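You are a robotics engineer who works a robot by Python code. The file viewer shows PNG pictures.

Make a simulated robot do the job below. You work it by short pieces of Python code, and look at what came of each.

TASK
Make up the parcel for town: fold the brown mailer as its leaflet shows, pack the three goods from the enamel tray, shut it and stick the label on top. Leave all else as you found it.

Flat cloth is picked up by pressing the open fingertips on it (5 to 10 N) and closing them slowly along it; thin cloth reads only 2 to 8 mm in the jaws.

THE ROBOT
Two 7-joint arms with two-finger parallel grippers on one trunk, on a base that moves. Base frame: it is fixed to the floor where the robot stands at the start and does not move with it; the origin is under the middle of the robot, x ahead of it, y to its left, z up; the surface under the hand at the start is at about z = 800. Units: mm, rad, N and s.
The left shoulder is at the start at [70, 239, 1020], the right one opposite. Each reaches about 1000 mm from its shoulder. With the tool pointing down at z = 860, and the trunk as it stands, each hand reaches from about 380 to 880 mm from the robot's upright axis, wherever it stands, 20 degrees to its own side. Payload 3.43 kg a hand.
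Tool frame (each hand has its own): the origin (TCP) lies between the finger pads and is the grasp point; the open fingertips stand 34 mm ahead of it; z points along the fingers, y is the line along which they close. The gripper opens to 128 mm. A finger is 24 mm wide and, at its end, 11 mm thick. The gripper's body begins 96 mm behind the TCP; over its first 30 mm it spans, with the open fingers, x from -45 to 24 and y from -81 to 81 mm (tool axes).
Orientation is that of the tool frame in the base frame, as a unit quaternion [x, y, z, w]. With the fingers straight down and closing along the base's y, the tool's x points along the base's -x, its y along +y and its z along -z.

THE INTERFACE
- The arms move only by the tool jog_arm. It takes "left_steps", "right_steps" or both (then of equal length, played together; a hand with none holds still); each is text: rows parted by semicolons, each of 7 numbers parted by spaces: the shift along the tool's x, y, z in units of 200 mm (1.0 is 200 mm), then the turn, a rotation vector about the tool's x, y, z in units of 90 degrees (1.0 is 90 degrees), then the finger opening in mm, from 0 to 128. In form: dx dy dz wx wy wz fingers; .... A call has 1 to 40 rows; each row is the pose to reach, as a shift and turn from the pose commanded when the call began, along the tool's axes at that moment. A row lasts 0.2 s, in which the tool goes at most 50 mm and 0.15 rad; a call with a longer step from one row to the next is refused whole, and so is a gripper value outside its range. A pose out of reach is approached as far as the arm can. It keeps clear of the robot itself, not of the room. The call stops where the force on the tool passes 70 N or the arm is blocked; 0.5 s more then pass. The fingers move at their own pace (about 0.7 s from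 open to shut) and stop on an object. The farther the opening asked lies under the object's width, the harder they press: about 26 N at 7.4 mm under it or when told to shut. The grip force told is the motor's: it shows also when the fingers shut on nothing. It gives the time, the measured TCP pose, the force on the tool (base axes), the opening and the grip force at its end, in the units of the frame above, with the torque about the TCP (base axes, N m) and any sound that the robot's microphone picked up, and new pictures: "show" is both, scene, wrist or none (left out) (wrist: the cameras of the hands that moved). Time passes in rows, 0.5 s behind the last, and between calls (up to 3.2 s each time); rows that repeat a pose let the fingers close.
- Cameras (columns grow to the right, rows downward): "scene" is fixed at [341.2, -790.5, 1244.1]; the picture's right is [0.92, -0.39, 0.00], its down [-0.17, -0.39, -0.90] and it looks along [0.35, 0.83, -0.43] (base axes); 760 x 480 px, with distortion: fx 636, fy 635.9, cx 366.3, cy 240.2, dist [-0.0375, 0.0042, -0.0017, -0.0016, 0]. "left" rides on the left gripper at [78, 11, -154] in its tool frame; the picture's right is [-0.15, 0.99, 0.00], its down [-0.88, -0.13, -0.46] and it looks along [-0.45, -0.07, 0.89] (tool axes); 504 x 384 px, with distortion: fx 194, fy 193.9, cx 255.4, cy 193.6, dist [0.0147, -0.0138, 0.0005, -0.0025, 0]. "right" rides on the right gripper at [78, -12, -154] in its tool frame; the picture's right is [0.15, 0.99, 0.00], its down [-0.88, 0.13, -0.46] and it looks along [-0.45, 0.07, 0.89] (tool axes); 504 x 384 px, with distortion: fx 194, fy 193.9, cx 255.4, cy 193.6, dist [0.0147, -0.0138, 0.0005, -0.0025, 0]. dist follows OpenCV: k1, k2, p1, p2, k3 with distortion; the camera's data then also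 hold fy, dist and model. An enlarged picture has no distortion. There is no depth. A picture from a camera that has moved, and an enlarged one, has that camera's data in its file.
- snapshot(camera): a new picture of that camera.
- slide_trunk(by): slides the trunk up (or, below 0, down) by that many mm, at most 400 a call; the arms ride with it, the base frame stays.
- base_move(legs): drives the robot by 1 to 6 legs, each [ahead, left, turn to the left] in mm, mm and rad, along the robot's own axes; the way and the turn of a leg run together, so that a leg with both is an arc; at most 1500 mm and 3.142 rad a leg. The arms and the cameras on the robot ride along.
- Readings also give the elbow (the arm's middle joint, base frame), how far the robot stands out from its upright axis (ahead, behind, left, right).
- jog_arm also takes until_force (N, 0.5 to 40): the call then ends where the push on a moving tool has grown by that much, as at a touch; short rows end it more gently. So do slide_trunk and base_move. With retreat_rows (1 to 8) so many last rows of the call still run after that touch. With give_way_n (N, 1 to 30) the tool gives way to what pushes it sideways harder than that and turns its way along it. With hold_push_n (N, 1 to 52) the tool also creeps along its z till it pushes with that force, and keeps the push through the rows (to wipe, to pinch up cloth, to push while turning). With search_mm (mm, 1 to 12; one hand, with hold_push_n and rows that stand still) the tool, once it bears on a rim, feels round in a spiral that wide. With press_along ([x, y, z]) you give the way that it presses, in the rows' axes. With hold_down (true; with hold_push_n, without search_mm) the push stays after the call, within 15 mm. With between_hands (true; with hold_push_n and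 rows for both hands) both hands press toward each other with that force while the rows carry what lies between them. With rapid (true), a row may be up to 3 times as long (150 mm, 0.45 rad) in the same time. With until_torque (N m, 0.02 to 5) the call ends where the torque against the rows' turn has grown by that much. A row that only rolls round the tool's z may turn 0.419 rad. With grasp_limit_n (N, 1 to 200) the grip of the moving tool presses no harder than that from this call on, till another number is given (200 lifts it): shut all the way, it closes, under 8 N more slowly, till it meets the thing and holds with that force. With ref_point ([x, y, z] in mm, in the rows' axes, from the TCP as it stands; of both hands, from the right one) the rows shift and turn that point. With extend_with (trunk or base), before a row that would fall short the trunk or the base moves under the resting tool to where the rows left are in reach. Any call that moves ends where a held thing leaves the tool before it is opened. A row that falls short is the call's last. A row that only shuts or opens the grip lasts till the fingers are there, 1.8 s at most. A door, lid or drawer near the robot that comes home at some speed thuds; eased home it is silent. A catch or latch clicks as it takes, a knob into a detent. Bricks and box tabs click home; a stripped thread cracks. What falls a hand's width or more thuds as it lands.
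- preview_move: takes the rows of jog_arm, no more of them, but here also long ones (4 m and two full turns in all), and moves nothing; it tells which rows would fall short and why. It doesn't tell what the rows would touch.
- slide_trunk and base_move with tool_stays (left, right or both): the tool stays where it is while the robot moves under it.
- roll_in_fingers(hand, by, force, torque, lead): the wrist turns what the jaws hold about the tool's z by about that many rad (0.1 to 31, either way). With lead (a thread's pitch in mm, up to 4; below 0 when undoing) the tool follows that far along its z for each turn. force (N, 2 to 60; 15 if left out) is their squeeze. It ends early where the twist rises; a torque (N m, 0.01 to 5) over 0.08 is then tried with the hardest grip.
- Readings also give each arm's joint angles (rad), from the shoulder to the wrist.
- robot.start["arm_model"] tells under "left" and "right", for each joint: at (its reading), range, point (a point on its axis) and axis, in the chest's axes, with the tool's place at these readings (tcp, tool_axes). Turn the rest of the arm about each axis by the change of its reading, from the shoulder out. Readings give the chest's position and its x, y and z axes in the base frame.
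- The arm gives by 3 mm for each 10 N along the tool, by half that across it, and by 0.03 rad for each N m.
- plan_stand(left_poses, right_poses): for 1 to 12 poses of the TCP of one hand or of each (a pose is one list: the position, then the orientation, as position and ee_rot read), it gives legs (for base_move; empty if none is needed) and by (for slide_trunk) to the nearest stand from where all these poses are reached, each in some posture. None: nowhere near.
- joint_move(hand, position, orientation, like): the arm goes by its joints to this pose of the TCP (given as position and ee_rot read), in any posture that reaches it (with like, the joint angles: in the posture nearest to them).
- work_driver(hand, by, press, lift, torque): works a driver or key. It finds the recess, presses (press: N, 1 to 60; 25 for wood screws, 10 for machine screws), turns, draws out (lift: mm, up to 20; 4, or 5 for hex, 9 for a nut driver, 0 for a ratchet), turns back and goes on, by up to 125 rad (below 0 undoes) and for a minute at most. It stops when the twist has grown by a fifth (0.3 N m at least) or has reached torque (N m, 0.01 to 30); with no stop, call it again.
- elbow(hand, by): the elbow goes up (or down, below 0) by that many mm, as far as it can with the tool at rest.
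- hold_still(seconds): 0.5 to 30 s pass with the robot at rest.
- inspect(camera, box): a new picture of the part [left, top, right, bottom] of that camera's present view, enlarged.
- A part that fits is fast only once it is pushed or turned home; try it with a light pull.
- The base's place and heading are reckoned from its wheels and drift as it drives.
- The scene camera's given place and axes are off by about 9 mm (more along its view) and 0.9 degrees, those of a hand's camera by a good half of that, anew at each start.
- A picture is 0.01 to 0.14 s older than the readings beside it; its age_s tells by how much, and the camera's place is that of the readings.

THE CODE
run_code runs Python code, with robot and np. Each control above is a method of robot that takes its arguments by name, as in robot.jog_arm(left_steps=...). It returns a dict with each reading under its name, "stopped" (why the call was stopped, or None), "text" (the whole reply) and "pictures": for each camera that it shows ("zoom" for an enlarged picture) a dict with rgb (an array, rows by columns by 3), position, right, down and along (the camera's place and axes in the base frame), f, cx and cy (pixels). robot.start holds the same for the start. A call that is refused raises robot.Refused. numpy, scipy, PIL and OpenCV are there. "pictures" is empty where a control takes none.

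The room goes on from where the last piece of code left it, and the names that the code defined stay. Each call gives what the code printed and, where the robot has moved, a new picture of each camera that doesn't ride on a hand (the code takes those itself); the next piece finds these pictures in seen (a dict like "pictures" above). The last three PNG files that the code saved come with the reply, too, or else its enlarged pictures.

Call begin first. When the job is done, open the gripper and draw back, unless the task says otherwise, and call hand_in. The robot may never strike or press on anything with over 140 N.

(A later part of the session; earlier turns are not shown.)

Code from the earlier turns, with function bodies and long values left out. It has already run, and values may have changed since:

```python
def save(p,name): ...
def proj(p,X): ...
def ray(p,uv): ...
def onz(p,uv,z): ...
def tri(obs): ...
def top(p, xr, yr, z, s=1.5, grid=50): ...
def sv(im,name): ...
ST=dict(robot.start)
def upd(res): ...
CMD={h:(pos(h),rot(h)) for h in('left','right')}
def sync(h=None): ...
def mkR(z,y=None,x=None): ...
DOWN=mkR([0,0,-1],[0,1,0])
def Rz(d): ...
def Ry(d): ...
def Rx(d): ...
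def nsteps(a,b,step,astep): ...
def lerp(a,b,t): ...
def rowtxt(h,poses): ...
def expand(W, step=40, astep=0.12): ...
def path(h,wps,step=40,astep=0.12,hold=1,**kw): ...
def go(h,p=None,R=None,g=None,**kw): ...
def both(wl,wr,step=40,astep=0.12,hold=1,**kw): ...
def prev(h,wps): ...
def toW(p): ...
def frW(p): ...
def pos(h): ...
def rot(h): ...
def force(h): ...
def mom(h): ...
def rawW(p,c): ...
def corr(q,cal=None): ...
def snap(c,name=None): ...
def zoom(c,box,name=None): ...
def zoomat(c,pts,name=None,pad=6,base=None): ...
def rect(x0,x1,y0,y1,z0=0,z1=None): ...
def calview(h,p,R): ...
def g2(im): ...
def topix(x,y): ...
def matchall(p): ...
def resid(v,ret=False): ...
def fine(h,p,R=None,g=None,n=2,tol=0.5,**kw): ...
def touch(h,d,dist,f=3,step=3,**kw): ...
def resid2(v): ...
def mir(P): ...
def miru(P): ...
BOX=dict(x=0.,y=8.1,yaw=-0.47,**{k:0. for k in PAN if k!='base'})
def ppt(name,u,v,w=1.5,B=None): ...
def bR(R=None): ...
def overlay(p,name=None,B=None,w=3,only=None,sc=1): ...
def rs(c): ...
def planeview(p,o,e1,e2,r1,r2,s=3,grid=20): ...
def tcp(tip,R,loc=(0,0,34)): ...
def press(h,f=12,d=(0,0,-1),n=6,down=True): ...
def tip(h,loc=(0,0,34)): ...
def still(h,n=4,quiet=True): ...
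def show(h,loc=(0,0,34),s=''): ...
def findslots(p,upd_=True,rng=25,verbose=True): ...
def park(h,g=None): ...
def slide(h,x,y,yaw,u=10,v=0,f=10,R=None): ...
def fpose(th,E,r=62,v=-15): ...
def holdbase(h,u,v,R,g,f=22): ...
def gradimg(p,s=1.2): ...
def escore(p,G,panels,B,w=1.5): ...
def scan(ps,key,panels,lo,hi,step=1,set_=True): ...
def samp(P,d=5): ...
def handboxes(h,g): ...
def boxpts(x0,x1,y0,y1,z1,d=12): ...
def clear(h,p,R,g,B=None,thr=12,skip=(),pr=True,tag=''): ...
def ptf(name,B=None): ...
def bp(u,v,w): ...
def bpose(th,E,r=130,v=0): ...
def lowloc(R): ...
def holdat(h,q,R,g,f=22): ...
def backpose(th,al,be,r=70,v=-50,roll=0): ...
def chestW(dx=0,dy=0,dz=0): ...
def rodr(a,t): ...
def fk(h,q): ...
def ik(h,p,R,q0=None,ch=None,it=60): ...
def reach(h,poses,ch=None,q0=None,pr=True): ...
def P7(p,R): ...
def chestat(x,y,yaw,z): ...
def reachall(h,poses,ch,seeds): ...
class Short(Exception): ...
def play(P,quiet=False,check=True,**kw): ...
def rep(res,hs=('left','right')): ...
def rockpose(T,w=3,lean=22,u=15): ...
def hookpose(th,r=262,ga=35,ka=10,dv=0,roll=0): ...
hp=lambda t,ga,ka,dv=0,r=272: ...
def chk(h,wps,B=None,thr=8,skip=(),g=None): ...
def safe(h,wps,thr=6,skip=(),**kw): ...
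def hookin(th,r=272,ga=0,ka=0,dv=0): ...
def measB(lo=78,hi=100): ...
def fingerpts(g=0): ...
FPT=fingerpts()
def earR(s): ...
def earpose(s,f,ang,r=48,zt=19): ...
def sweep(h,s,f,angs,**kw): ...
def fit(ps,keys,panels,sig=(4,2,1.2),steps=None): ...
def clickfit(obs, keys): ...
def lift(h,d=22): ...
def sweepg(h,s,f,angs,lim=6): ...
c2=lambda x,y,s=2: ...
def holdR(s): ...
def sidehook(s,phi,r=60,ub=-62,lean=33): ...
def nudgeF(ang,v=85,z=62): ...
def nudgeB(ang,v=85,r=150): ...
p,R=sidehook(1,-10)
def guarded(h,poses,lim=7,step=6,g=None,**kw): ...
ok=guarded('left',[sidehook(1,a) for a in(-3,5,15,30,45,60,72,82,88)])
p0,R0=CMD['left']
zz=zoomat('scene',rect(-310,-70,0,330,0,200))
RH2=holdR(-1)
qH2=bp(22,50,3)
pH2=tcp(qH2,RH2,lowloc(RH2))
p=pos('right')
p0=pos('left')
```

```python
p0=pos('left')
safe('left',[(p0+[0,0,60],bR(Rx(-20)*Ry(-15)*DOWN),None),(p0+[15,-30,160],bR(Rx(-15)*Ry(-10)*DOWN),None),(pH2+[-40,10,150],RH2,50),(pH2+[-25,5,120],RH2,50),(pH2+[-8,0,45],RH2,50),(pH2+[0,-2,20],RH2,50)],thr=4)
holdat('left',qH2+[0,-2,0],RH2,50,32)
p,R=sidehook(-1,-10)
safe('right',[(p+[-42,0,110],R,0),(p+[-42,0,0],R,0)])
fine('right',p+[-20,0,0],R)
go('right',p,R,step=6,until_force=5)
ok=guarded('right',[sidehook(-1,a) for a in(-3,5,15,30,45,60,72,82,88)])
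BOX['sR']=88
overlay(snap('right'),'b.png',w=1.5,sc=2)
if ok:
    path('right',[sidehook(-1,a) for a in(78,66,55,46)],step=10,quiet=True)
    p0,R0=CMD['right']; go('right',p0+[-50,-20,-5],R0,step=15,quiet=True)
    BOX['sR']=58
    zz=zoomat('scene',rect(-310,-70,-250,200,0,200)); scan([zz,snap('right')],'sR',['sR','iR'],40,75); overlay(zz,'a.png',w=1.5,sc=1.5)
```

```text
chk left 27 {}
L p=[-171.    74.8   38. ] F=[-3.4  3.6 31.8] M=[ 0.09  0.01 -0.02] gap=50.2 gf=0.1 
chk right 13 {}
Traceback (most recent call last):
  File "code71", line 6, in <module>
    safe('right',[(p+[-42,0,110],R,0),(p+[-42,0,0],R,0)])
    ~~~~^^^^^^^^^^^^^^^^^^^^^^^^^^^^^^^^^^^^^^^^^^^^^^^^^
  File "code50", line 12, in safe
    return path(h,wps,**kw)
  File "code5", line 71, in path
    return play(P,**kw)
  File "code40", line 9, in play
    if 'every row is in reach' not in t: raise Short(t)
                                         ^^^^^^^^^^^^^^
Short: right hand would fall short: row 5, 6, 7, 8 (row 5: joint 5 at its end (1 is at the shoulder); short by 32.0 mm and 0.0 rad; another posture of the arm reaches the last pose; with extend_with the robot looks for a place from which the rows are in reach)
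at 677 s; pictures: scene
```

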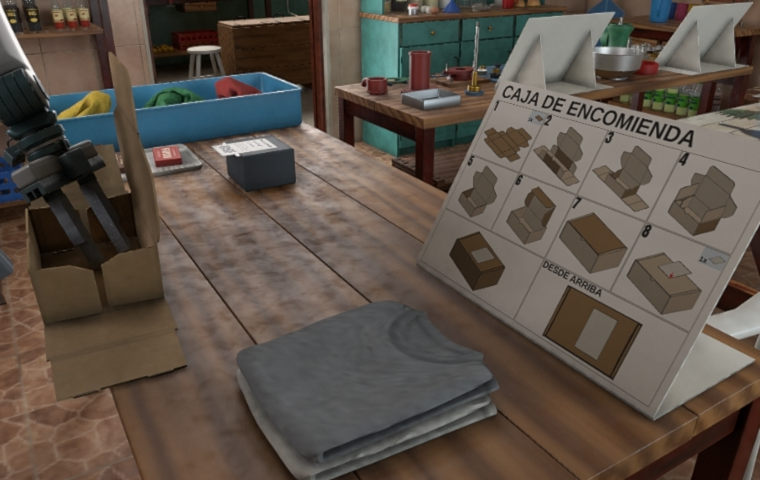

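```python
print(pos('right'),ST['right_joint angles'],toW(ST['right_elbow']),ST['left_joint angles'],chestW()[0])
seqs=[sidehook(-1,a) for a in(-10,15,45,72,88)]
prev('right',[(p+[-42,0,60],R),(p+[-42,0,0],R)]+seqs)
prev('right',[(p+[-42,-30,0],R),(p+[-42,0,0],R)]+seqs)
reach('right',[(p+[-42,0,110],R),(p+[-42,0,0],R)]+seqs)
```

```text
[-314.658 -226.463  180.1  ] [1.593, 0.993, -1.977, 2.501, -2.267, 1.197, -1.391] [-440.94  -581.929  488.   ] [1.475, 0.517, -2.147, 1.833, 0.885, -0.651, 0.862] [-766.622    0.698  493.4  ]
right hand would fall short: row 1, 2, 3, 4, 5, 6 (row 1: joint 5 at its end (1 is at the shoulder); short by 32.0 mm and 0.052 rad; another posture of the arm reaches the last pose; with extend_with the robot looks for a place from which the rows are in reach)
right hand would fall short: row 1, 2, 3, 4, 5 (row 1: joint 5 at its end (1 is at the shoulder); short by 72.0 mm and 0.087 rad; another posture of the arm reaches the last pose; with extend_with the robot looks for a place from which the rows are in reach)
err 6.9 q [ 1.11  0.69 -1.89  2.44 -2.84  1.56 -1.17] minmargin 0.02 j 5 elbow [-394. -490.  328.]
err 108.0 q [ 1.02  0.63 -2.06  2.21 -2.84  1.39 -1.07] minmargin 0.02 j 5 elbow [-402. -471.  292.]
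err 73.1 q [ 0.99  0.65 -1.92  2.12 -2.84  1.3  -1.2 ] minmargin 0.02 j 5 elbow [-410. -478.  287.]
err 68.1 q [ 0.55  0.79 -1.32  2.19 -2.84  1.24 -1.6 ] minmargin 0.02 j 5 elbow [-528. -524.  222.]
err 0.0 q [ 0.11  0.67 -0.64  2.28 -2.77  1.2  -2.03] minmargin 0.09 j 5 elbow [-640. -492.  151.]
err 0.0 q [ 0.04  0.56 -0.49  2.31 -2.67  1.2  -2.1 ] minmargin 0.19 j 5 elbow [-657. -455.  124.]
err 0.0 q [ 0.08  0.53 -0.52  2.32 -2.7   1.23 -2.08] minmargin 0.16 j 5 elbow [-646. -444.  119.]
at 677 s; pictures: scene
```

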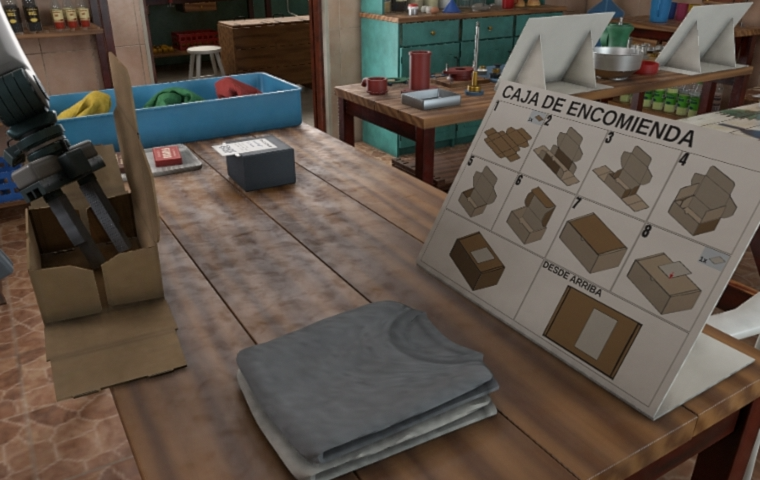

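```python
def sidehook(s,phi,r=60,ub=-62,lean=33,g0=8):
    ga=np.clip(g0+phi*0.4,g0,max(35,g0))
    R=bR(Rx(-s*ga)*Ry(-lean)*DOWN); Rb=Rz(BOX['yaw']); a=np.radians(phi)
    rr=np.array([0,s*np.cos(a),np.sin(a)]); n=np.array([0,s*np.sin(a),-np.cos(a)])
    L=Rb.inv().apply(R.apply(FPT-[0,0,34])); L=L[L[:,0]+ub>-79]
    q=np.array([ub,119*s,1.5])+rr*r+n*(1.5-(L@n).min())
    return tcp(bp(*q),R),R
p,R=sidehook(-1,-10); seqs=[sidehook(-1,a) for a in(-10,15,45,72,88)]
reach('right',[(p+[-42,0,110],R),(p+[-42,0,0],R)]+seqs,q0=[1.1,0.7,-1.9,2.4,0.3,-1.5,1.9])
for lean,g0 in((33,-15),(25,0),(25,25),(33,30)):
    p,R=sidehook(-1,-10,lean=lean,g0=g0); seqs=[sidehook(-1,a,lean=lean,g0=g0) for a in(-10,15,45,72,88)]
    print(lean,g0); prev('right',[(p+[-42,0,90],R),(p+[-42,0,0],R)]+seqs)
```

```text
err 0.0 q [ 0.89  0.72 -1.63  2.44  0.26 -1.62  1.78] minmargin 0.07 j 4 elbow [-437. -499.  276.]
err 0.0 q [ 0.55  0.7  -1.47  2.2   0.05 -1.41  1.61] minmargin 0.32 j 4 elbow [-517. -493.  200.]
err 0.0 q [ 0.54  0.68 -1.35  2.11  0.12 -1.36  1.51] minmargin 0.4 j 4 elbow [-514. -485.  195.]
err 0.0 q [ 0.49  0.78 -1.25  2.19  0.17 -1.24  1.49] minmargin 0.33 j 4 elbow [-540. -521.  211.]
err 0.0 q [ 0.45  0.88 -1.13  2.28  0.28 -1.07  1.53] minmargin 0.23 j 4 elbow [-562. -552.  233.]
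err 0.0 q [ 0.41  0.86 -1.04  2.31  0.33 -1.    1.55] minmargin 0.2 j 4 elbow [-568. -546.  223.]
err 0.0 q [ 0.4   0.8  -1.01  2.32  0.33 -1.06  1.53] minmargin 0.19 j 4 elbow [-563. -530.  208.]
33 -15
every row is in reach
25 0
every row is in reach
25 25
every row is in reach
33 30
every row is in reach
at 677 s; pictures: scene
```

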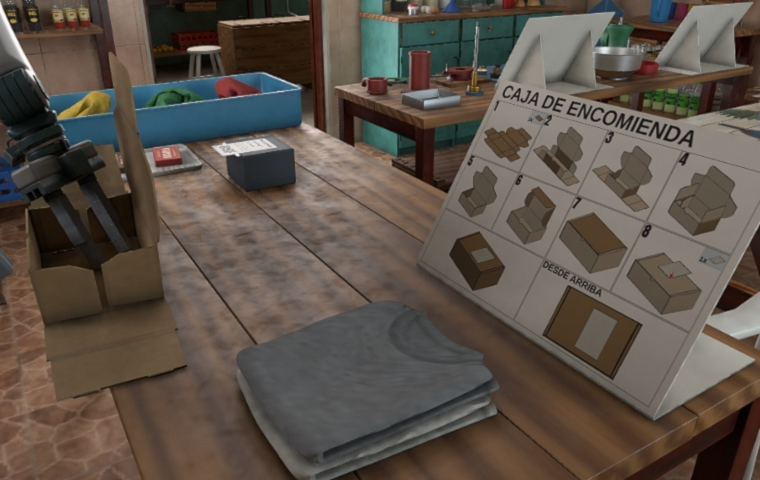

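```python
sh=lambda a: sidehook(-1,a,r=50 if a<40 else 58,lean=33,g0=30)
for phi in(-12,0,30,60,88): clear('right',*sh(phi),0,{**BOX,'sR':max(phi,0)},thr=6,tag=(phi,np.round(sh(phi)[0])))
p,R=sh(-16)
safe('right',[(p+[-42,0,90],R,0),(p+[-42,0,0],R,0)])
fine('right',p+[-20,0,0],R)
go('right',p,R,step=6,until_force=5)
ok=guarded('right',[sh(a) for a in(-5,5,15,30,45,60,72,82,88)])
BOX['sR']=88
overlay(snap('right'),'b.png',w=1.5,sc=2)
if ok:
    path('right',[sh(a) for a in(78,66,55,46)],step=10,quiet=True)
    p0,R0=CMD['right']; go('right',p0+[-40,-25,-5],R0,step=15,quiet=True)
    BOX['sR']=58
    zz=zoomat('scene',rect(-310,-70,-250,200,0,200)); scan([zz,snap('right')],'sR',['sR','iR'],40,75); overlay(zz,'a.png',w=1.5,sc=1.5)
```

```text
(-12, array([-287., -140.,  -34.])) {'fing+/sR': 4.4}
(0, array([-288., -152.,  -24.])) {'fing+/sR': -1.2, 'fing-/sR': 3.5}
(30, array([-289., -165.,   18.])) {'fing+/sR': 0.4, 'fing+/tR': 1.0, 'fing+/iR': 4.0}
(60, array([-288., -145.,   68.])) {'tip+/sR': 1.4, 'tip+/tR': 3.9, 'tip+/iR': 4.6, 'fing+/iR': 0.1}
(88, array([-286., -120.,   82.])) {'tip+/sR': 0.3}
chk right 13 {}
R p=[-287.5 -136.1  -36.8] F=[ 0.  -0.6  0.9] M=[ 0.02 -0.01 -0.03] gap=0.1 gf=17.4 
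[[-0.7, 0.0, -0.1], [-1.8, 1.3, -0.8], [-1.8, 0.5, -0.9], [-1.5, -0.4, -1.5], [-0.1, 0.6, -2.8], [0.2, -1.0, -2.7], [0.8, -0.7, -2.7], [1.9, -2.2, -1.5], [-0.7, -1.2, -2.6]]
sR = 50.0 score 0.773 median 0.631
at 699 s; pictures: scene, b.png, a.png
```

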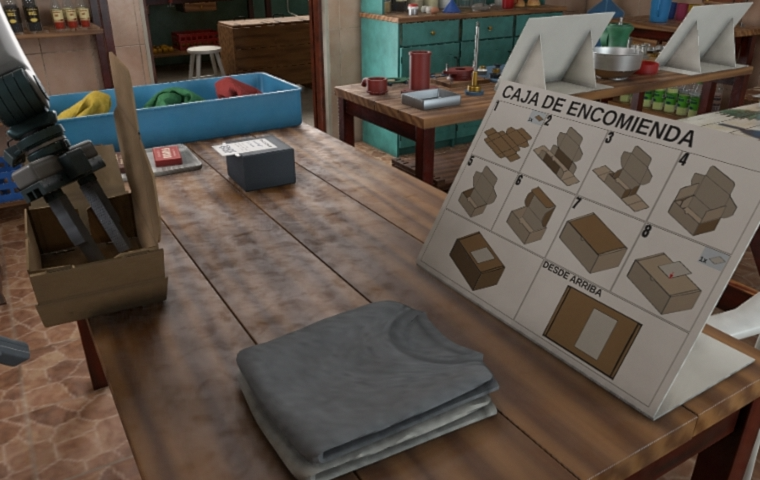

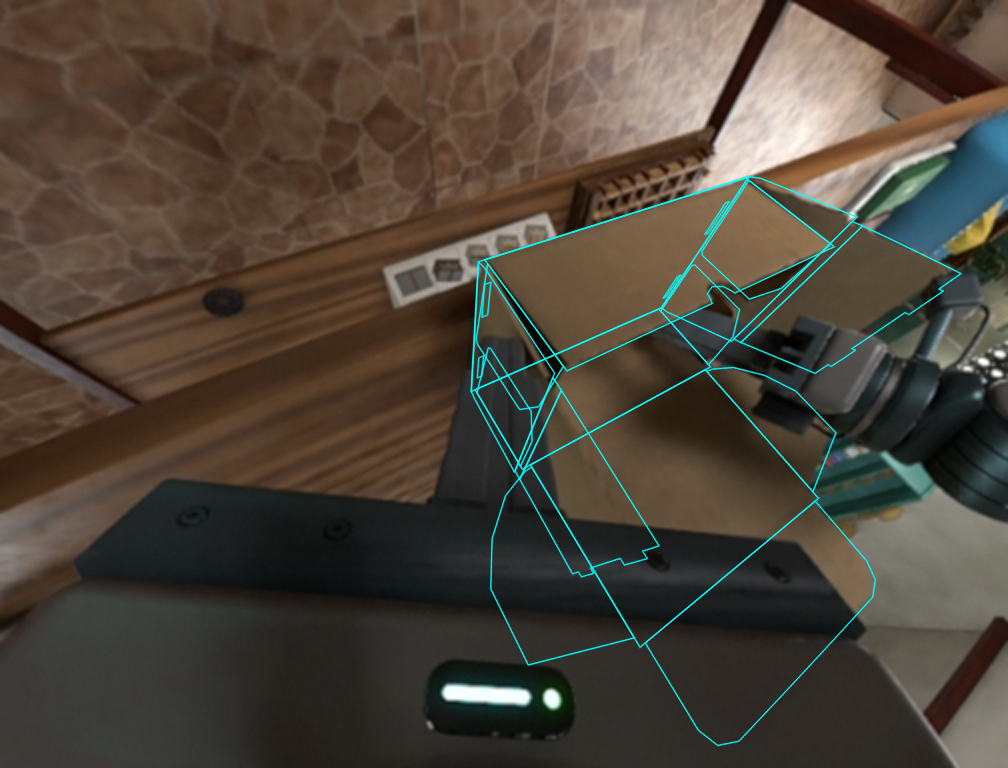

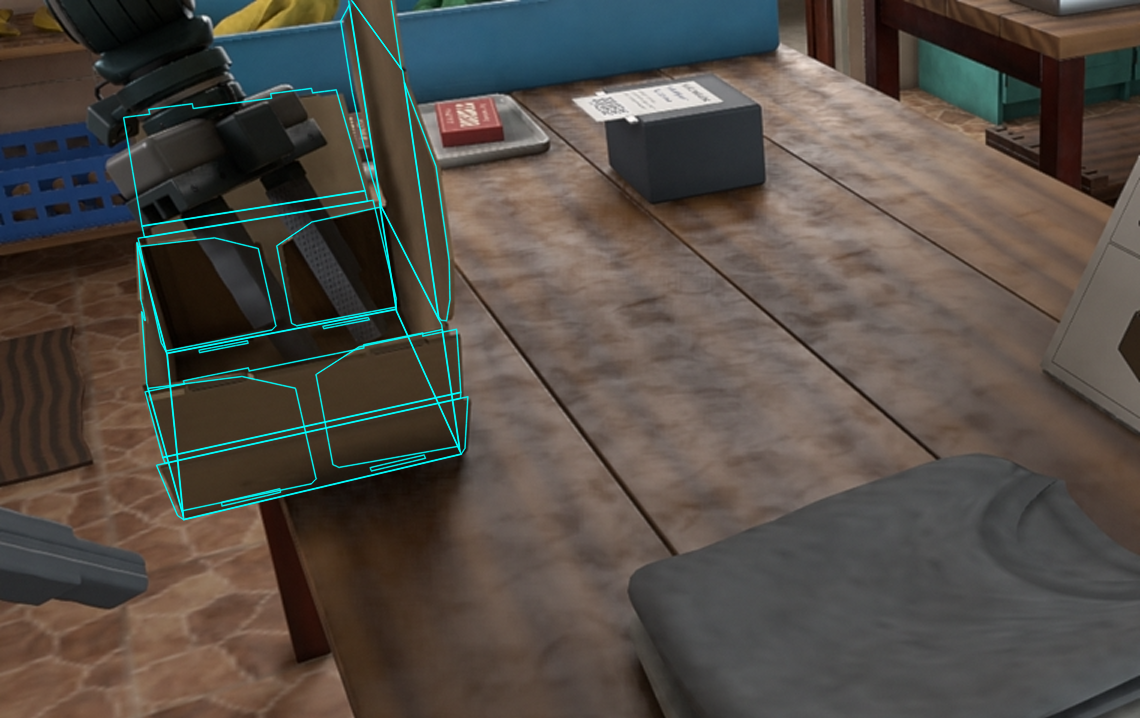

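```python
def rollpose(s,phi,al,g,lean=0,r=55,u=5):
    k='L' if s>0 else 'R'; B={**BOX,'s'+k:phi,'t'+k:al/2,'i'+k:al/2}
    Rp,t=ptf('i'+k,B); P=Rp.apply([u,s*(210+r),0])+t; n=Rp.apply([0,0,-1]); tg=Rp.apply([0,s,0])
    R=bR(Rx(-s*lean)*DOWN)
    C=R.apply([[0,-s*g/2,34],[0,-s*(g/2+11),34]])
    j=(C@n).argmin(); w=np.clip(0.5+abs((C[0]-C[1])@n)/5,0,1); c=w*C[j]+(1-w)*C[1-j]
    p=P-c; p=p-n*(((p+C)-P)@n).min()
    return p,R,g
def rollB(s,phi,al):
    k='L' if s>0 else 'R'; return {**BOX,'s'+k:phi,'t'+k:al/2,'i'+k:al/2}
RS=[(42,0,72,55),(55,0,72,45),(70,0,72,32),(82,0,72,22),(90,4,72,15),(90,20,72,8),(90,40,72,0),(90,60,72,0),(90,75,72,0),(90,90,72,0)]
for ph,al,g,le in RS:
    p,R,g=rollpose(-1,ph,al,g,le); clear('right',p,R,g,rollB(-1,max(ph,50),al),thr=9,tag=(ph,al,np.round(p)))
p0=pos('right'); p,R,g=rollpose(-1,*RS[0])
w=[(p0+[0,-90,20],None,0),(p+[-60,-50,0],R,72),(p+[0,-25,-10],R,72),(p,R,72)]
chk('right',w)
prev('right',[(a[0],a[1] or rot('right')) for a in w]+[rollpose(-1,*x) for x in RS]+[rollpose(-1,90,120,64),rollpose(-1,90,170,20,r=72)])
```

```text
(42, 0, array([-209., -257.,   79.])) {}
(55, 0, array([-207., -235.,  111.])) {'tip+/iR': 0.3}
(70, 0, array([-205., -202.,  142.])) {'tip+/iR': 0.4}
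(82, 0, array([-203., -171.,  160.])) {'tip+/iR': 0.4}
(90, 4, array([-202., -144.,  168.])) {'tip+/iR': 0.6}
(90, 20, array([-201., -125.,  172.])) {'tip+/iR': 0.8}
(90, 40, array([-199., -103.,  169.])) {'tip+/iR': 0.9}
(90, 60, array([-199.,  -89.,  154.])) {'tip+/iR': 1.0}
(90, 75, array([-198.,  -82.,  141.])) {'tip+/iR': 0.7}
(90, 90, array([-198.,  -73.,  126.])) {'tip+/iR': 0.0}
chk right 18 {}
every row is in reach
at 699 s; pictures: scene
```

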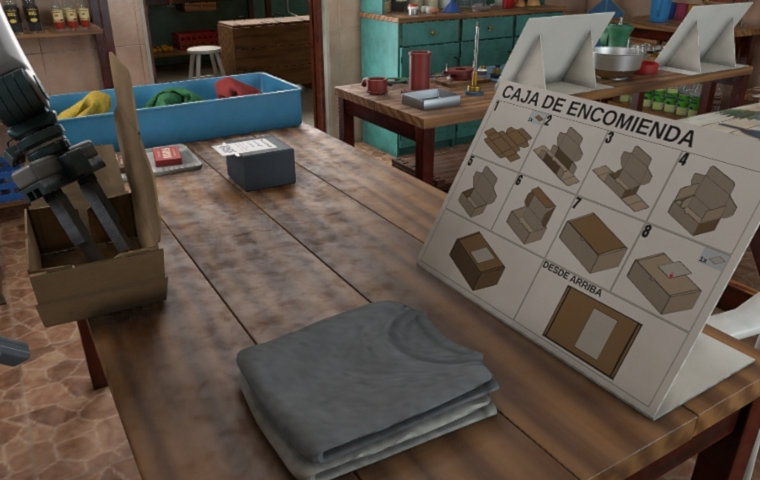

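```python
sync('right')
safe('right',w[:3]); fine('right',*w[3][:2])
ok=guarded('right',[rollpose(-1,*x) for x in RS[1:6]],lim=7)
zz=zoomat('scene',rect(-300,-110,-200,100,0,200)); overlay(zz,'a.png',rollB(-1,90,20),w=1.5,sc=1.5)
if ok: ok=guarded('right',[rollpose(-1,*x) for x in RS[6:8]],lim=7)
zz=zoomat('scene',rect(-300,-110,-200,100,0,200)); overlay(zz,'b.png',rollB(-1,90,60),w=1.5,sc=1.5)
overlay(snap('right'),'c.png',rollB(-1,90,60),w=1.5,sc=2)
```

```text
chk right 16 {}
[[-0.1, -0.2, 0.9], [-0.8, -0.7, 0.4], [0.2, -0.1, -0.9], [1.4, -0.6, -0.4], [-0.0, -0.3, 0.8]]
[[1.1, -2.9, 0.4], [-0.8, -1.8, 1.9]]
at 718 s; pictures: scene, a.png, b.png, c.png
```

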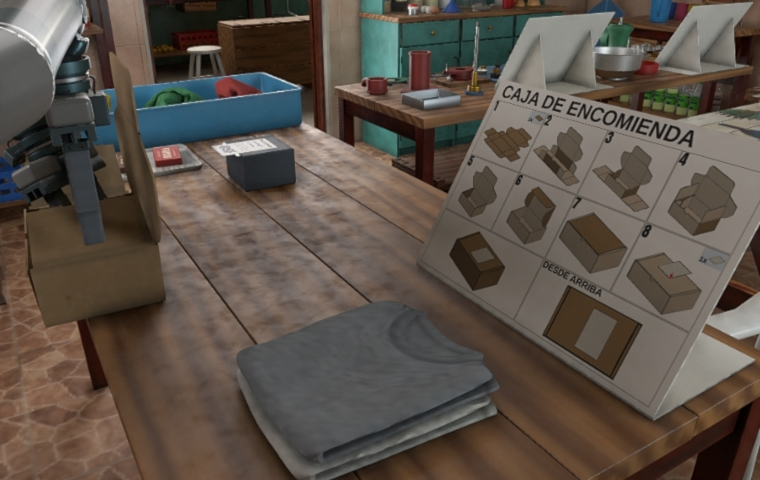

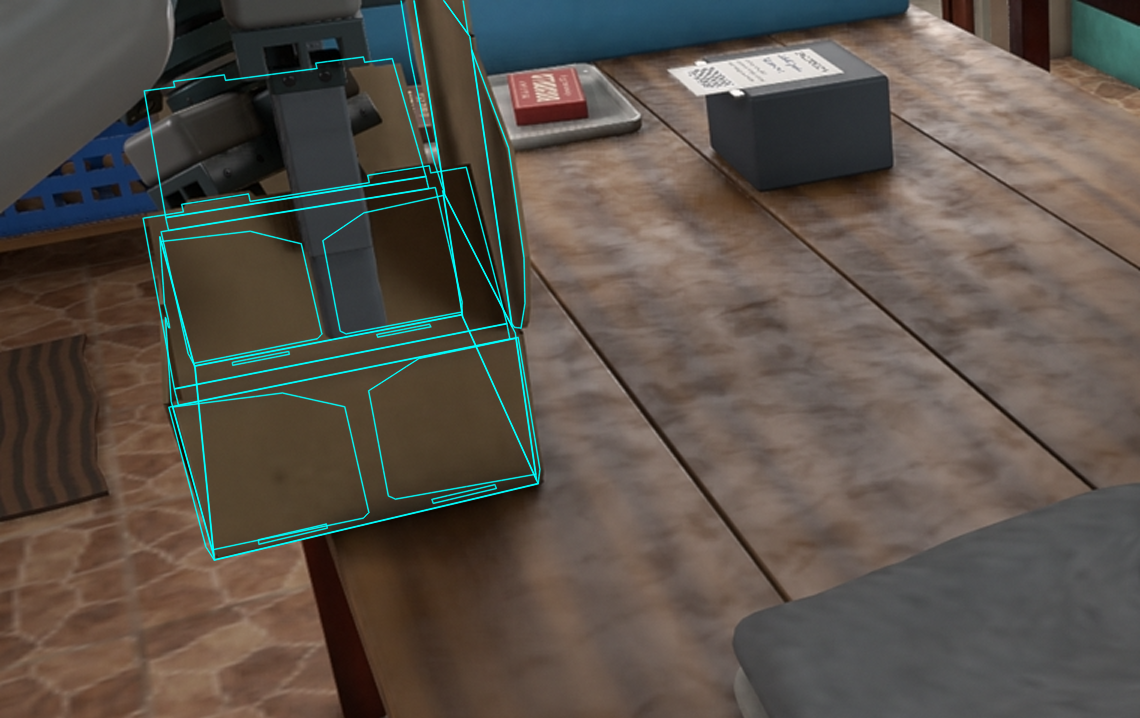

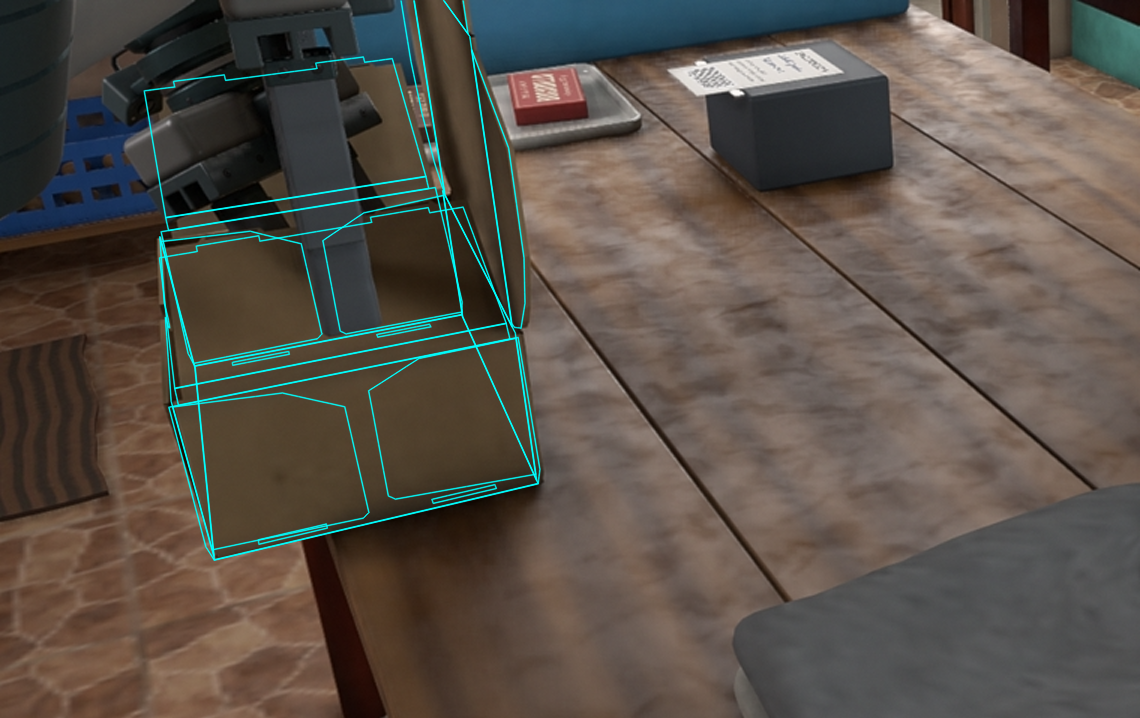

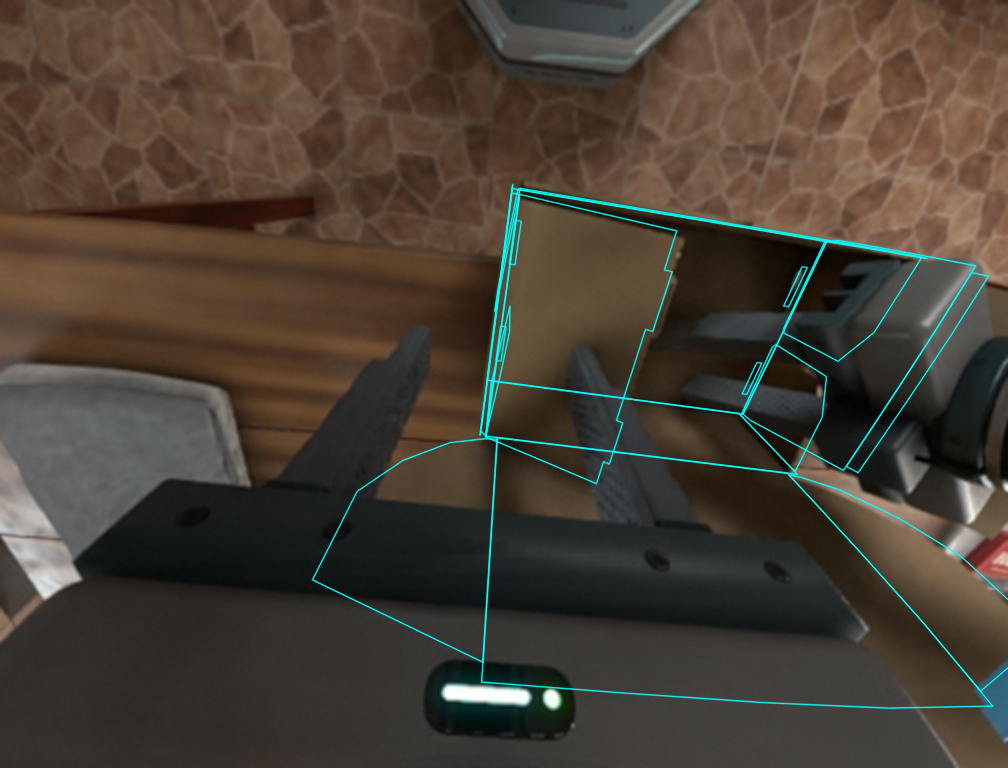

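```python
def inb(p): return Rz(-BOX['yaw']).apply(np.array(p)-[BOX['x'],BOX['y'],0])
def rollC(s,al,vO,r=55):
    p,R,g=rollpose(s,90,al,60,0,r); vI=s*inb(p)[1]-30
    return rollpose(s,90,al,float(vO-vI),0,r)
for al,vO in((100,134),(110,131),(120,128),(130,126),(140,124),(150,123),(160,122),(168,121.5)): 
    p,R,g=rollC(-1,al,vO); print(al,np.round(inb(p),1),round(g,1))
ok=guarded('right',[rollpose(-1,*x) for x in RS[8:10]]+[rollpose(-1,90,100,72),rollC(-1,112,131),rollC(-1,125,128)],lim=7)
zz=zoomat('scene',rect(-300,-110,-200,100,0,200)); overlay(zz,'b.png',rollB(-1,90,125),w=1.5,sc=1.5)
b=snap('right'); z=zoomat('right',rect(-290,-110,-130,10,0,90),base=b); save(z,'a.png'); overlay(z,'c.png',rollB(-1,90,125),w=1.5,sc=2)
```

```text
100 [  5.  -96.9 115.8] 74.3
110 [  5.  -95.6 105.7] 70.7
120 [  5.  -95.8  96.3] 64.3
130 [  5.  -97.3  87.7] 57.3
140 [  5.  -99.5  80.1] 49.0
150 [   5.  -102.7   73.7] 40.5
160 [   5.  -106.5   68.7] 31.1
168 [   5.  -109.8   65.8] 23.4
[[1.1, 0.1, 1.1], [0.9, -0.7, 1.5], [0.9, -0.3, 2.4], [-0.4, 0.7, 2.5], [-1.1, 0.4, 1.6]]
at 724 s; pictures: scene, b.png, a.png, c.png
```

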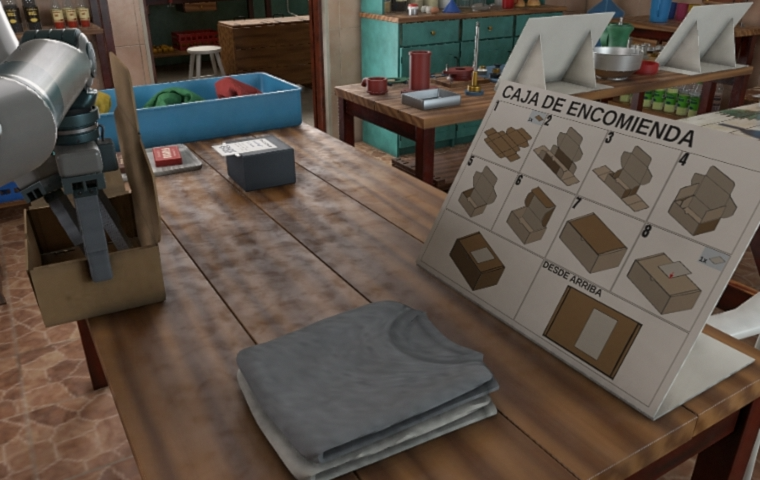

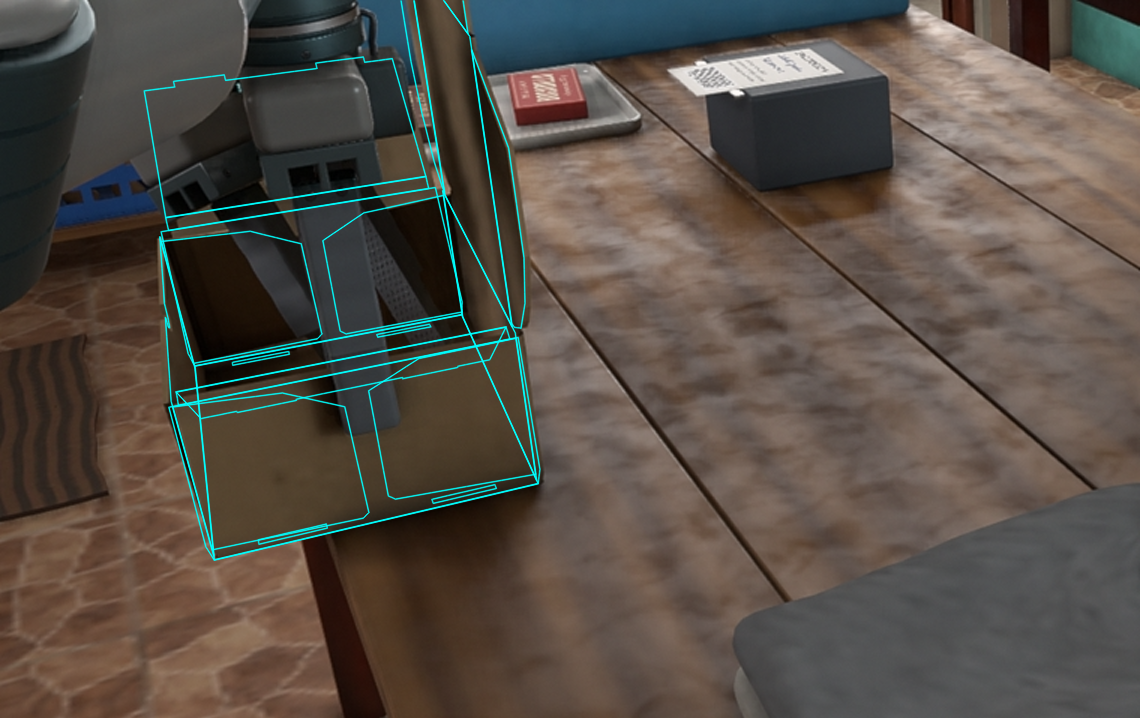

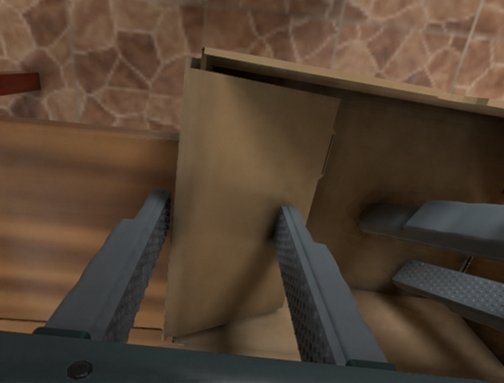

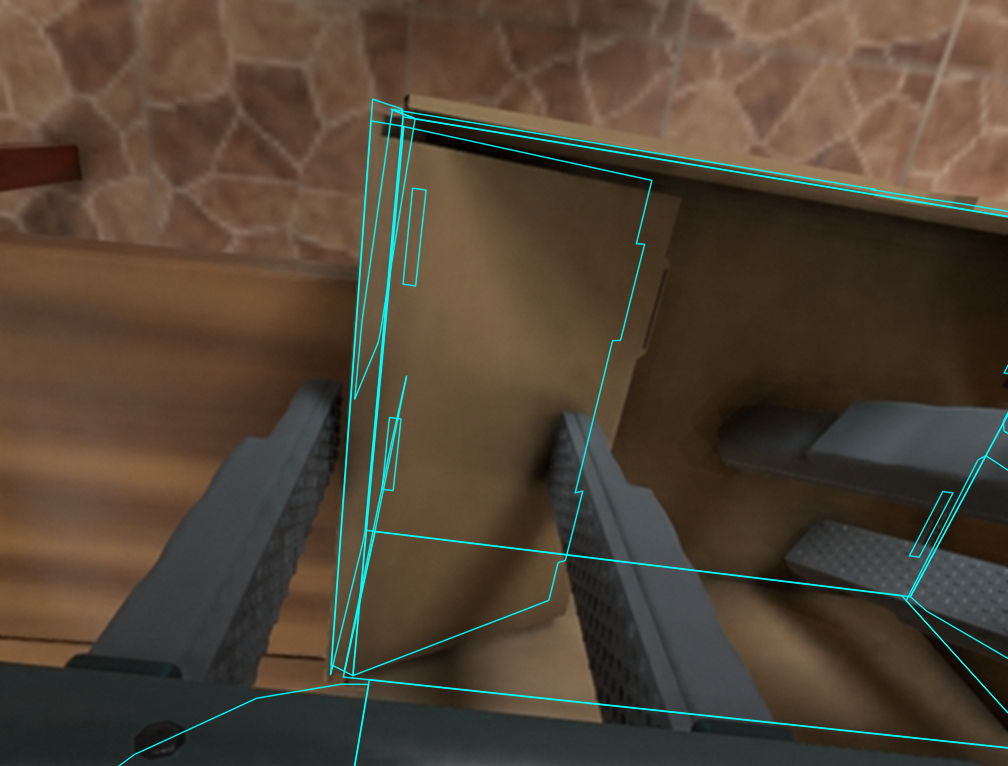

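```python
ok=guarded('right',[rollC(-1,*x) for x in((132,126,56),(139,124.5,58),(146,123.5,60),(152,123,63),(158,122.5,66),(163,122,69),(168,121.5,72))],lim=8)
rep(still('right',3),['right','left'])
b=snap('right'); z=zoomat('right',rect(-290,-110,-130,10,0,90),base=b); save(z,'a.png'); overlay(z,'c.png',rollB(-1,90,168),w=1.5,sc=2)
```

```text
STOP at 6 stopped in row 2 (right hand): the force on the tool changed by as much as was asked; the commanded 
[[1.0, 1.5, 0.5], [-0.4, 1.1, 1.6], [0.2, 0.7, 1.6], [0.1, 1.7, 0.8], [0.7, 1.7, 1.5], [-0.5, -0.8, 2.1], [0.5, -0.9, 0.4]]
R p=[-198.3  -77.8   54. ] F=[ 0.5 -1.  -0.5] M=[ 0.06 -0.06 -0.06] gap=29.1 gf=8.6 L p=[-171.    75.1   38.5] F=[-1.8  2.3 32.4] M=[ 0.01 -0.06  0.09] gap=50.2 gf=0.1
at 732 s; pictures: scene, a.png, c.png
```

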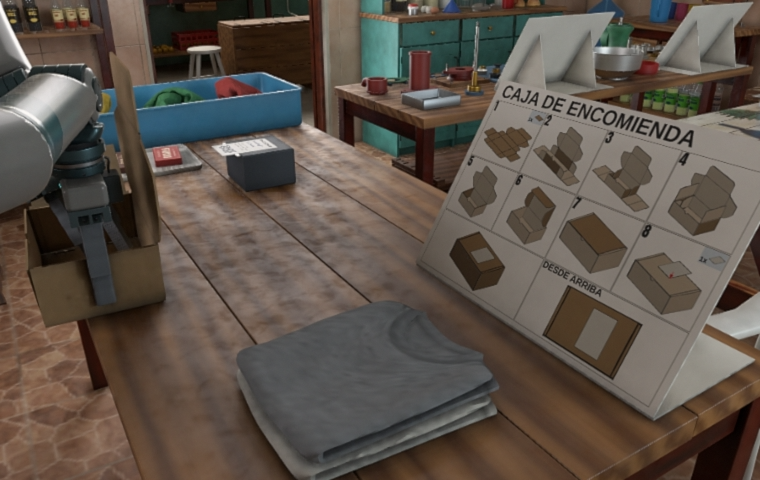

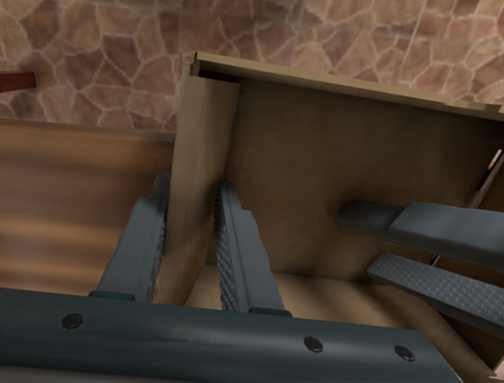

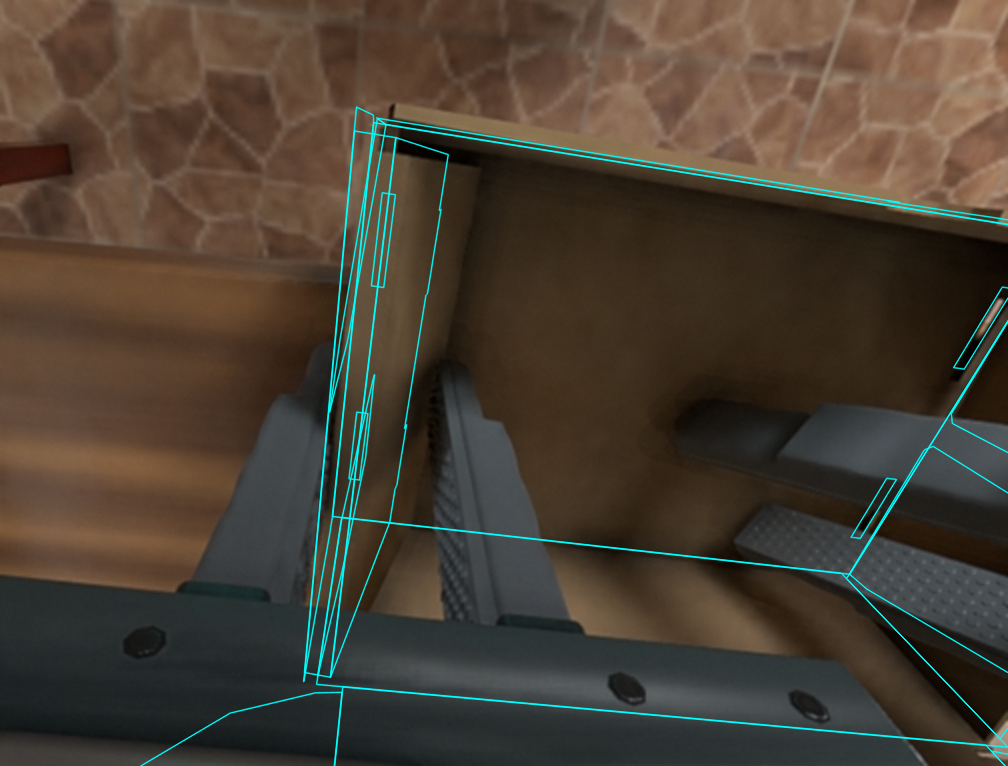

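```python
def sounds(r): return [l for l in r['text'].split('\n') if any(w in l.lower() for w in('sound','click','hear','thud','crack'))]
def squeeze(h,s,z=50,u=5,n=10):
    R=bR(DOWN); under=4
    for i in range(n):
        g=ST[h+'_finger_gap']; gc=max(0,g-under)
        v=s*(121-max(10.8,g-2)/2)
        r=path(h,[(bp(u,v,z),R,gc)],step=3,hold=3,quiet=True,grasp_limit_n=200)
        g2=ST[h+'_finger_gap']; print(i,'cmd',round(gc,1),'gap',g2,'gf',ST[h+'_gripper_force'],'F',np.round(force(h),1),'at',np.round(inb(pos(h)),1),sounds(r))
        if g-g2<0.7:
            if under>=8: break
            under+=2
sync('right'); print(inb(pos('right')))
squeeze('right',-1,z=53)
b=snap('right'); z=zoomat('right',rect(-290,-110,-130,10,0,90),base=b); save(z,'a.png')
zz=zoomat('scene',rect(-300,-110,-200,100,0,130)); save(zz,'b.png')
```

```text
[   4.605 -104.179   54.   ]
0 cmd 25.1 gap 27.8 gf 10.0 F [0.6 3.9 1.5] at [   4.6 -105.9   54.6] []
1 cmd 23.8 gap 27.2 gf 11.2 F [-0.   3.2  2.3] at [   4.5 -106.2   54.7] []
2 cmd 21.2 gap 24.7 gf 13.2 F [-0.8  2.7  5.3] at [   3.5 -107.8   54.8] []
3 cmd 18.7 gap 23.9 gf 15.4 F [-0.5  2.1  3.5] at [   3.2 -107.5   54.6] []
4 cmd 17.9 gap 23.3 gf 14.6 F [0.1 2.2 3.8] at [   3.2 -107.6   54.6] []
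5 cmd 15.3 gap 20.8 gf 15.6 F [-1.8  0.2  6.6] at [   3.9 -109.4   56.8] []
6 cmd 12.8 gap 17.6 gf 17.9 F [-0.9  1.   7.7] at [   3.4 -110.6   55.3] []
7 cmd 9.6 gap 12.7 gf 12.6 F [-2.3 -0.5  7.1] at [   3.1 -112.8   55.3] []
8 cmd 4.7 gap 8.8 gf 18.5 F [-2.1  0.6  6.4] at [   5.1 -115.3   55.5] []
9 cmd 0.8 gap 8.9 gf 17.6 F [-2.4  2.3  6.6] at [   5.2 -115.3   55.4] []
at 743 s; pictures: scene, a.png, b.png
```

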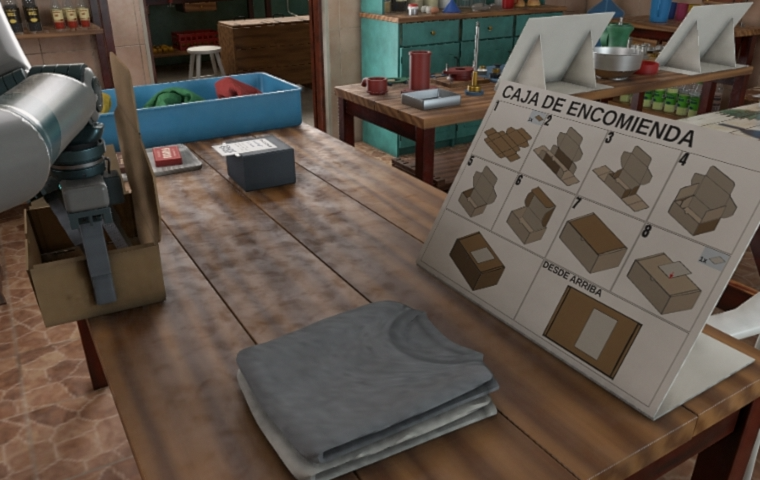

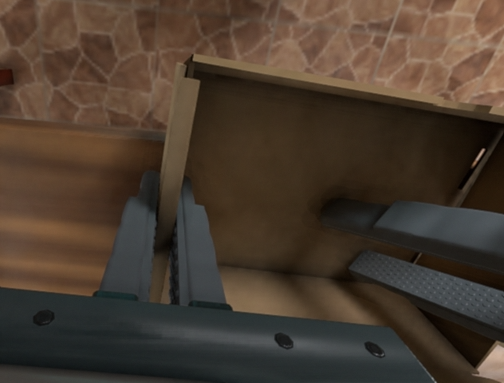

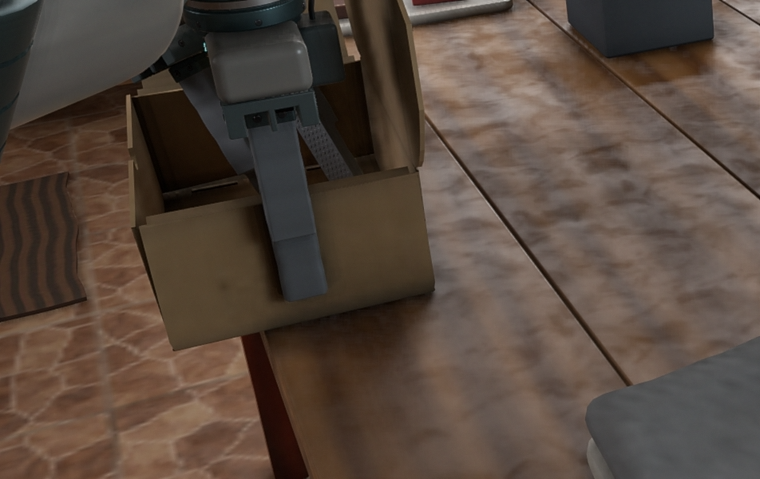

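```python
r=still('right',3); print(r['text'])
b=snap('right')
z=zoomat('right',[bp(-80,-125,90),bp(-80,-95,90),bp(-20,-95,0),bp(-80,-125,0),bp(-20,-125,0)],base=b,pad=3); save(z,'a.png'); overlay(z,'c.png',rollB(-1,90,180),w=1.5,sc=2)
zz=zoomat('scene',[bp(-80,-125,95),bp(-20,-125,95),bp(-80,-125,60),bp(-20,-100,95)]); save(zz,'b.png')
```

```text
clock: 743.4
left_position: [300.0, 184.2, 838.5]
left_ee_rot: [0.336, 0.914, -0.078, 0.214]
left_force: [-2.3, 0.9, 32.6]
left_mean force: [-2.03, 1.25, 32.25]
left_still pressing with: 32
left_moment: [0.01, -0.09, 0.06]
left_finger_gap: 50.2
left_gripper_force: 0.1
left_joint angles: [1.471, 0.517, -2.142, 1.833, 0.876, -0.651, 0.866]
left_elbow: [110.9, 511.2, 1240.2]
right_position: [296.8, 18.1, 855.4]
right_ee_rot: [-0.043, 0.999, 0.0, -0.001]
right_force: [-1.5, 2.5, 6.2]
right_mean force: [-2.46, 2.39, 6.13]
right_moment: [-0.05, 0.03, -0.23]
right_finger_gap: 8.9
right_gripper_force: 18.2
right_joint angles: [1.061, 0.436, -1.391, 1.698, -2.032, 1.58, -1.871]
right_elbow: [193.4, -302.5, 1106.0]
right joints allow a turn about the tool's z of: [5.236, -1.222]
trunk travel left (down, up): [-775.0, 165.0]
robot x, y, heading: [-279.3, 20.3, 0.14]
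stands out: [639.0, 299.0, 509.0, 464.0]
chest position: [-277.2, 24.2, 1294.7]
chest axes: [[0.9902, 0.1395, -0.0007], [-0.1395, 0.9902, -0.0004], [0.0006, 0.0005, 1.0]]
at 743 s; pictures: scene, a.png, c.png, b.png
```

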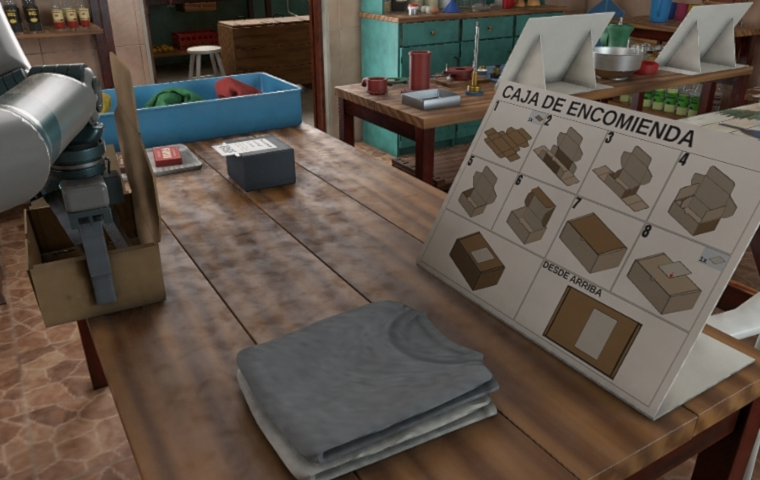

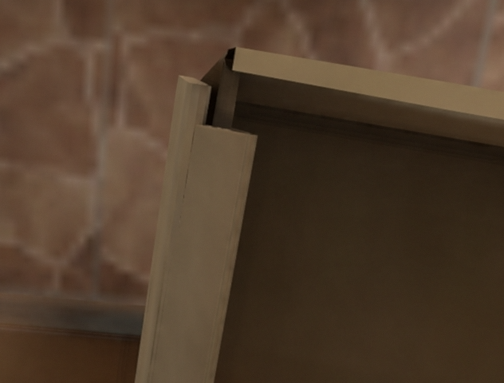

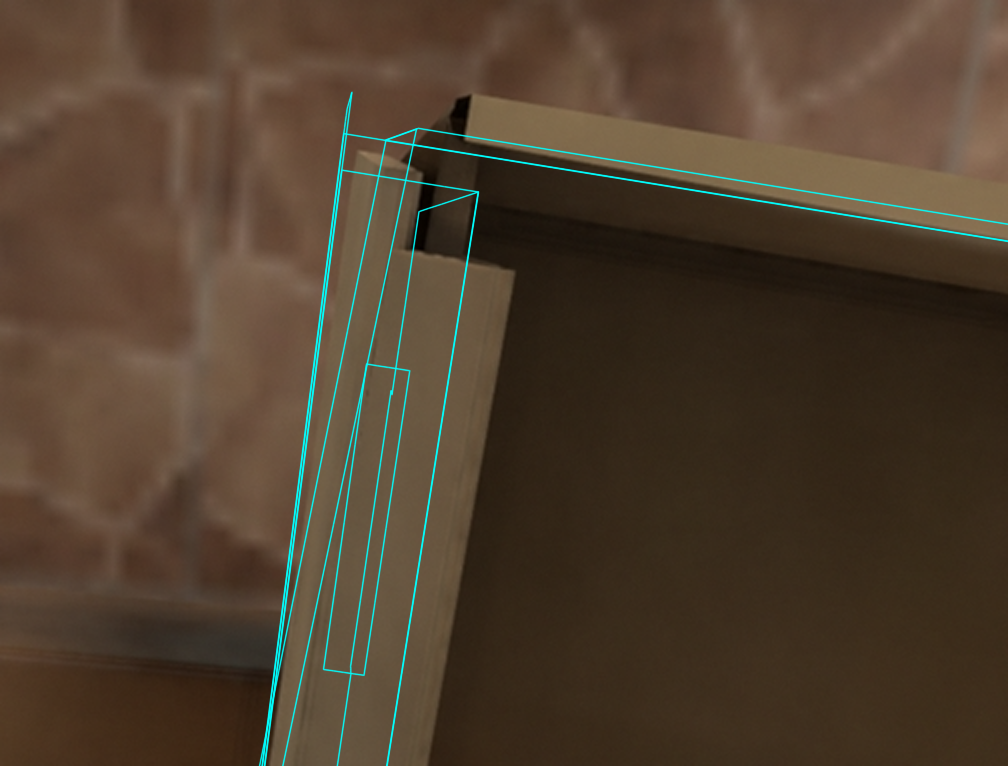

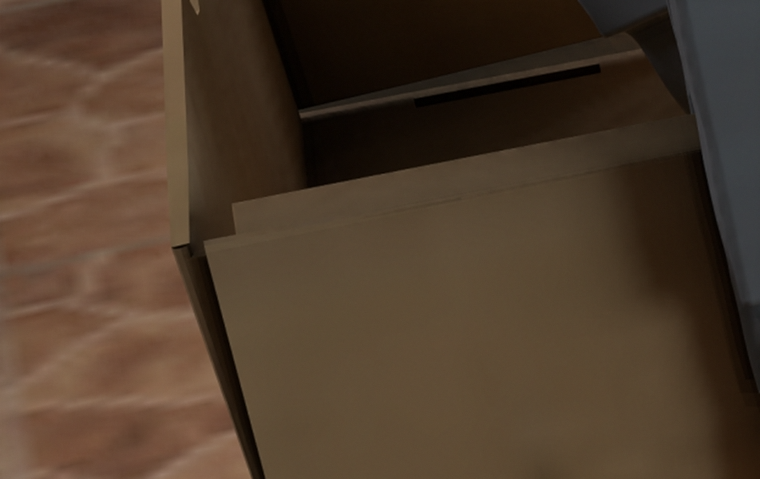

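```python
R=bR(DOWN)
for g in(10,13,17):
    r=path('right',[(bp(5,-(121-max(g,11)/2),53),R,g)],step=3,hold=4,quiet=True)
    print(g,ST['right_finger_gap'],ST['right_gripper_force'],np.round(force('right'),1),sounds(r),r['stopped'])
b=snap('right'); z=zoomat('right',rect(-290,-160,-110,-40,0,90),base=b); save(z,'a.png')
zz=zoomat('scene',[bp(-80,-125,95),bp(-20,-125,95),bp(-80,-125,60),bp(-20,-100,95)]); save(zz,'b.png')
zl=zoomat('left',[bp(u,v,w) for u in(-76,76) for v in(-100,-119) for w in(0,85)]); save(zl,'c.png')
```

```text
10 10.4 0.9 [-0.   2.7  1.3] ['heard: click, click'] None
13 13.3 0.1 [-0.6 -0.9  0.6] [] None
17 17.5 0.0 [ 0.4 -0.2 -0.5] [] None
at 747 s; pictures: scene, a.png, b.png, c.png
```

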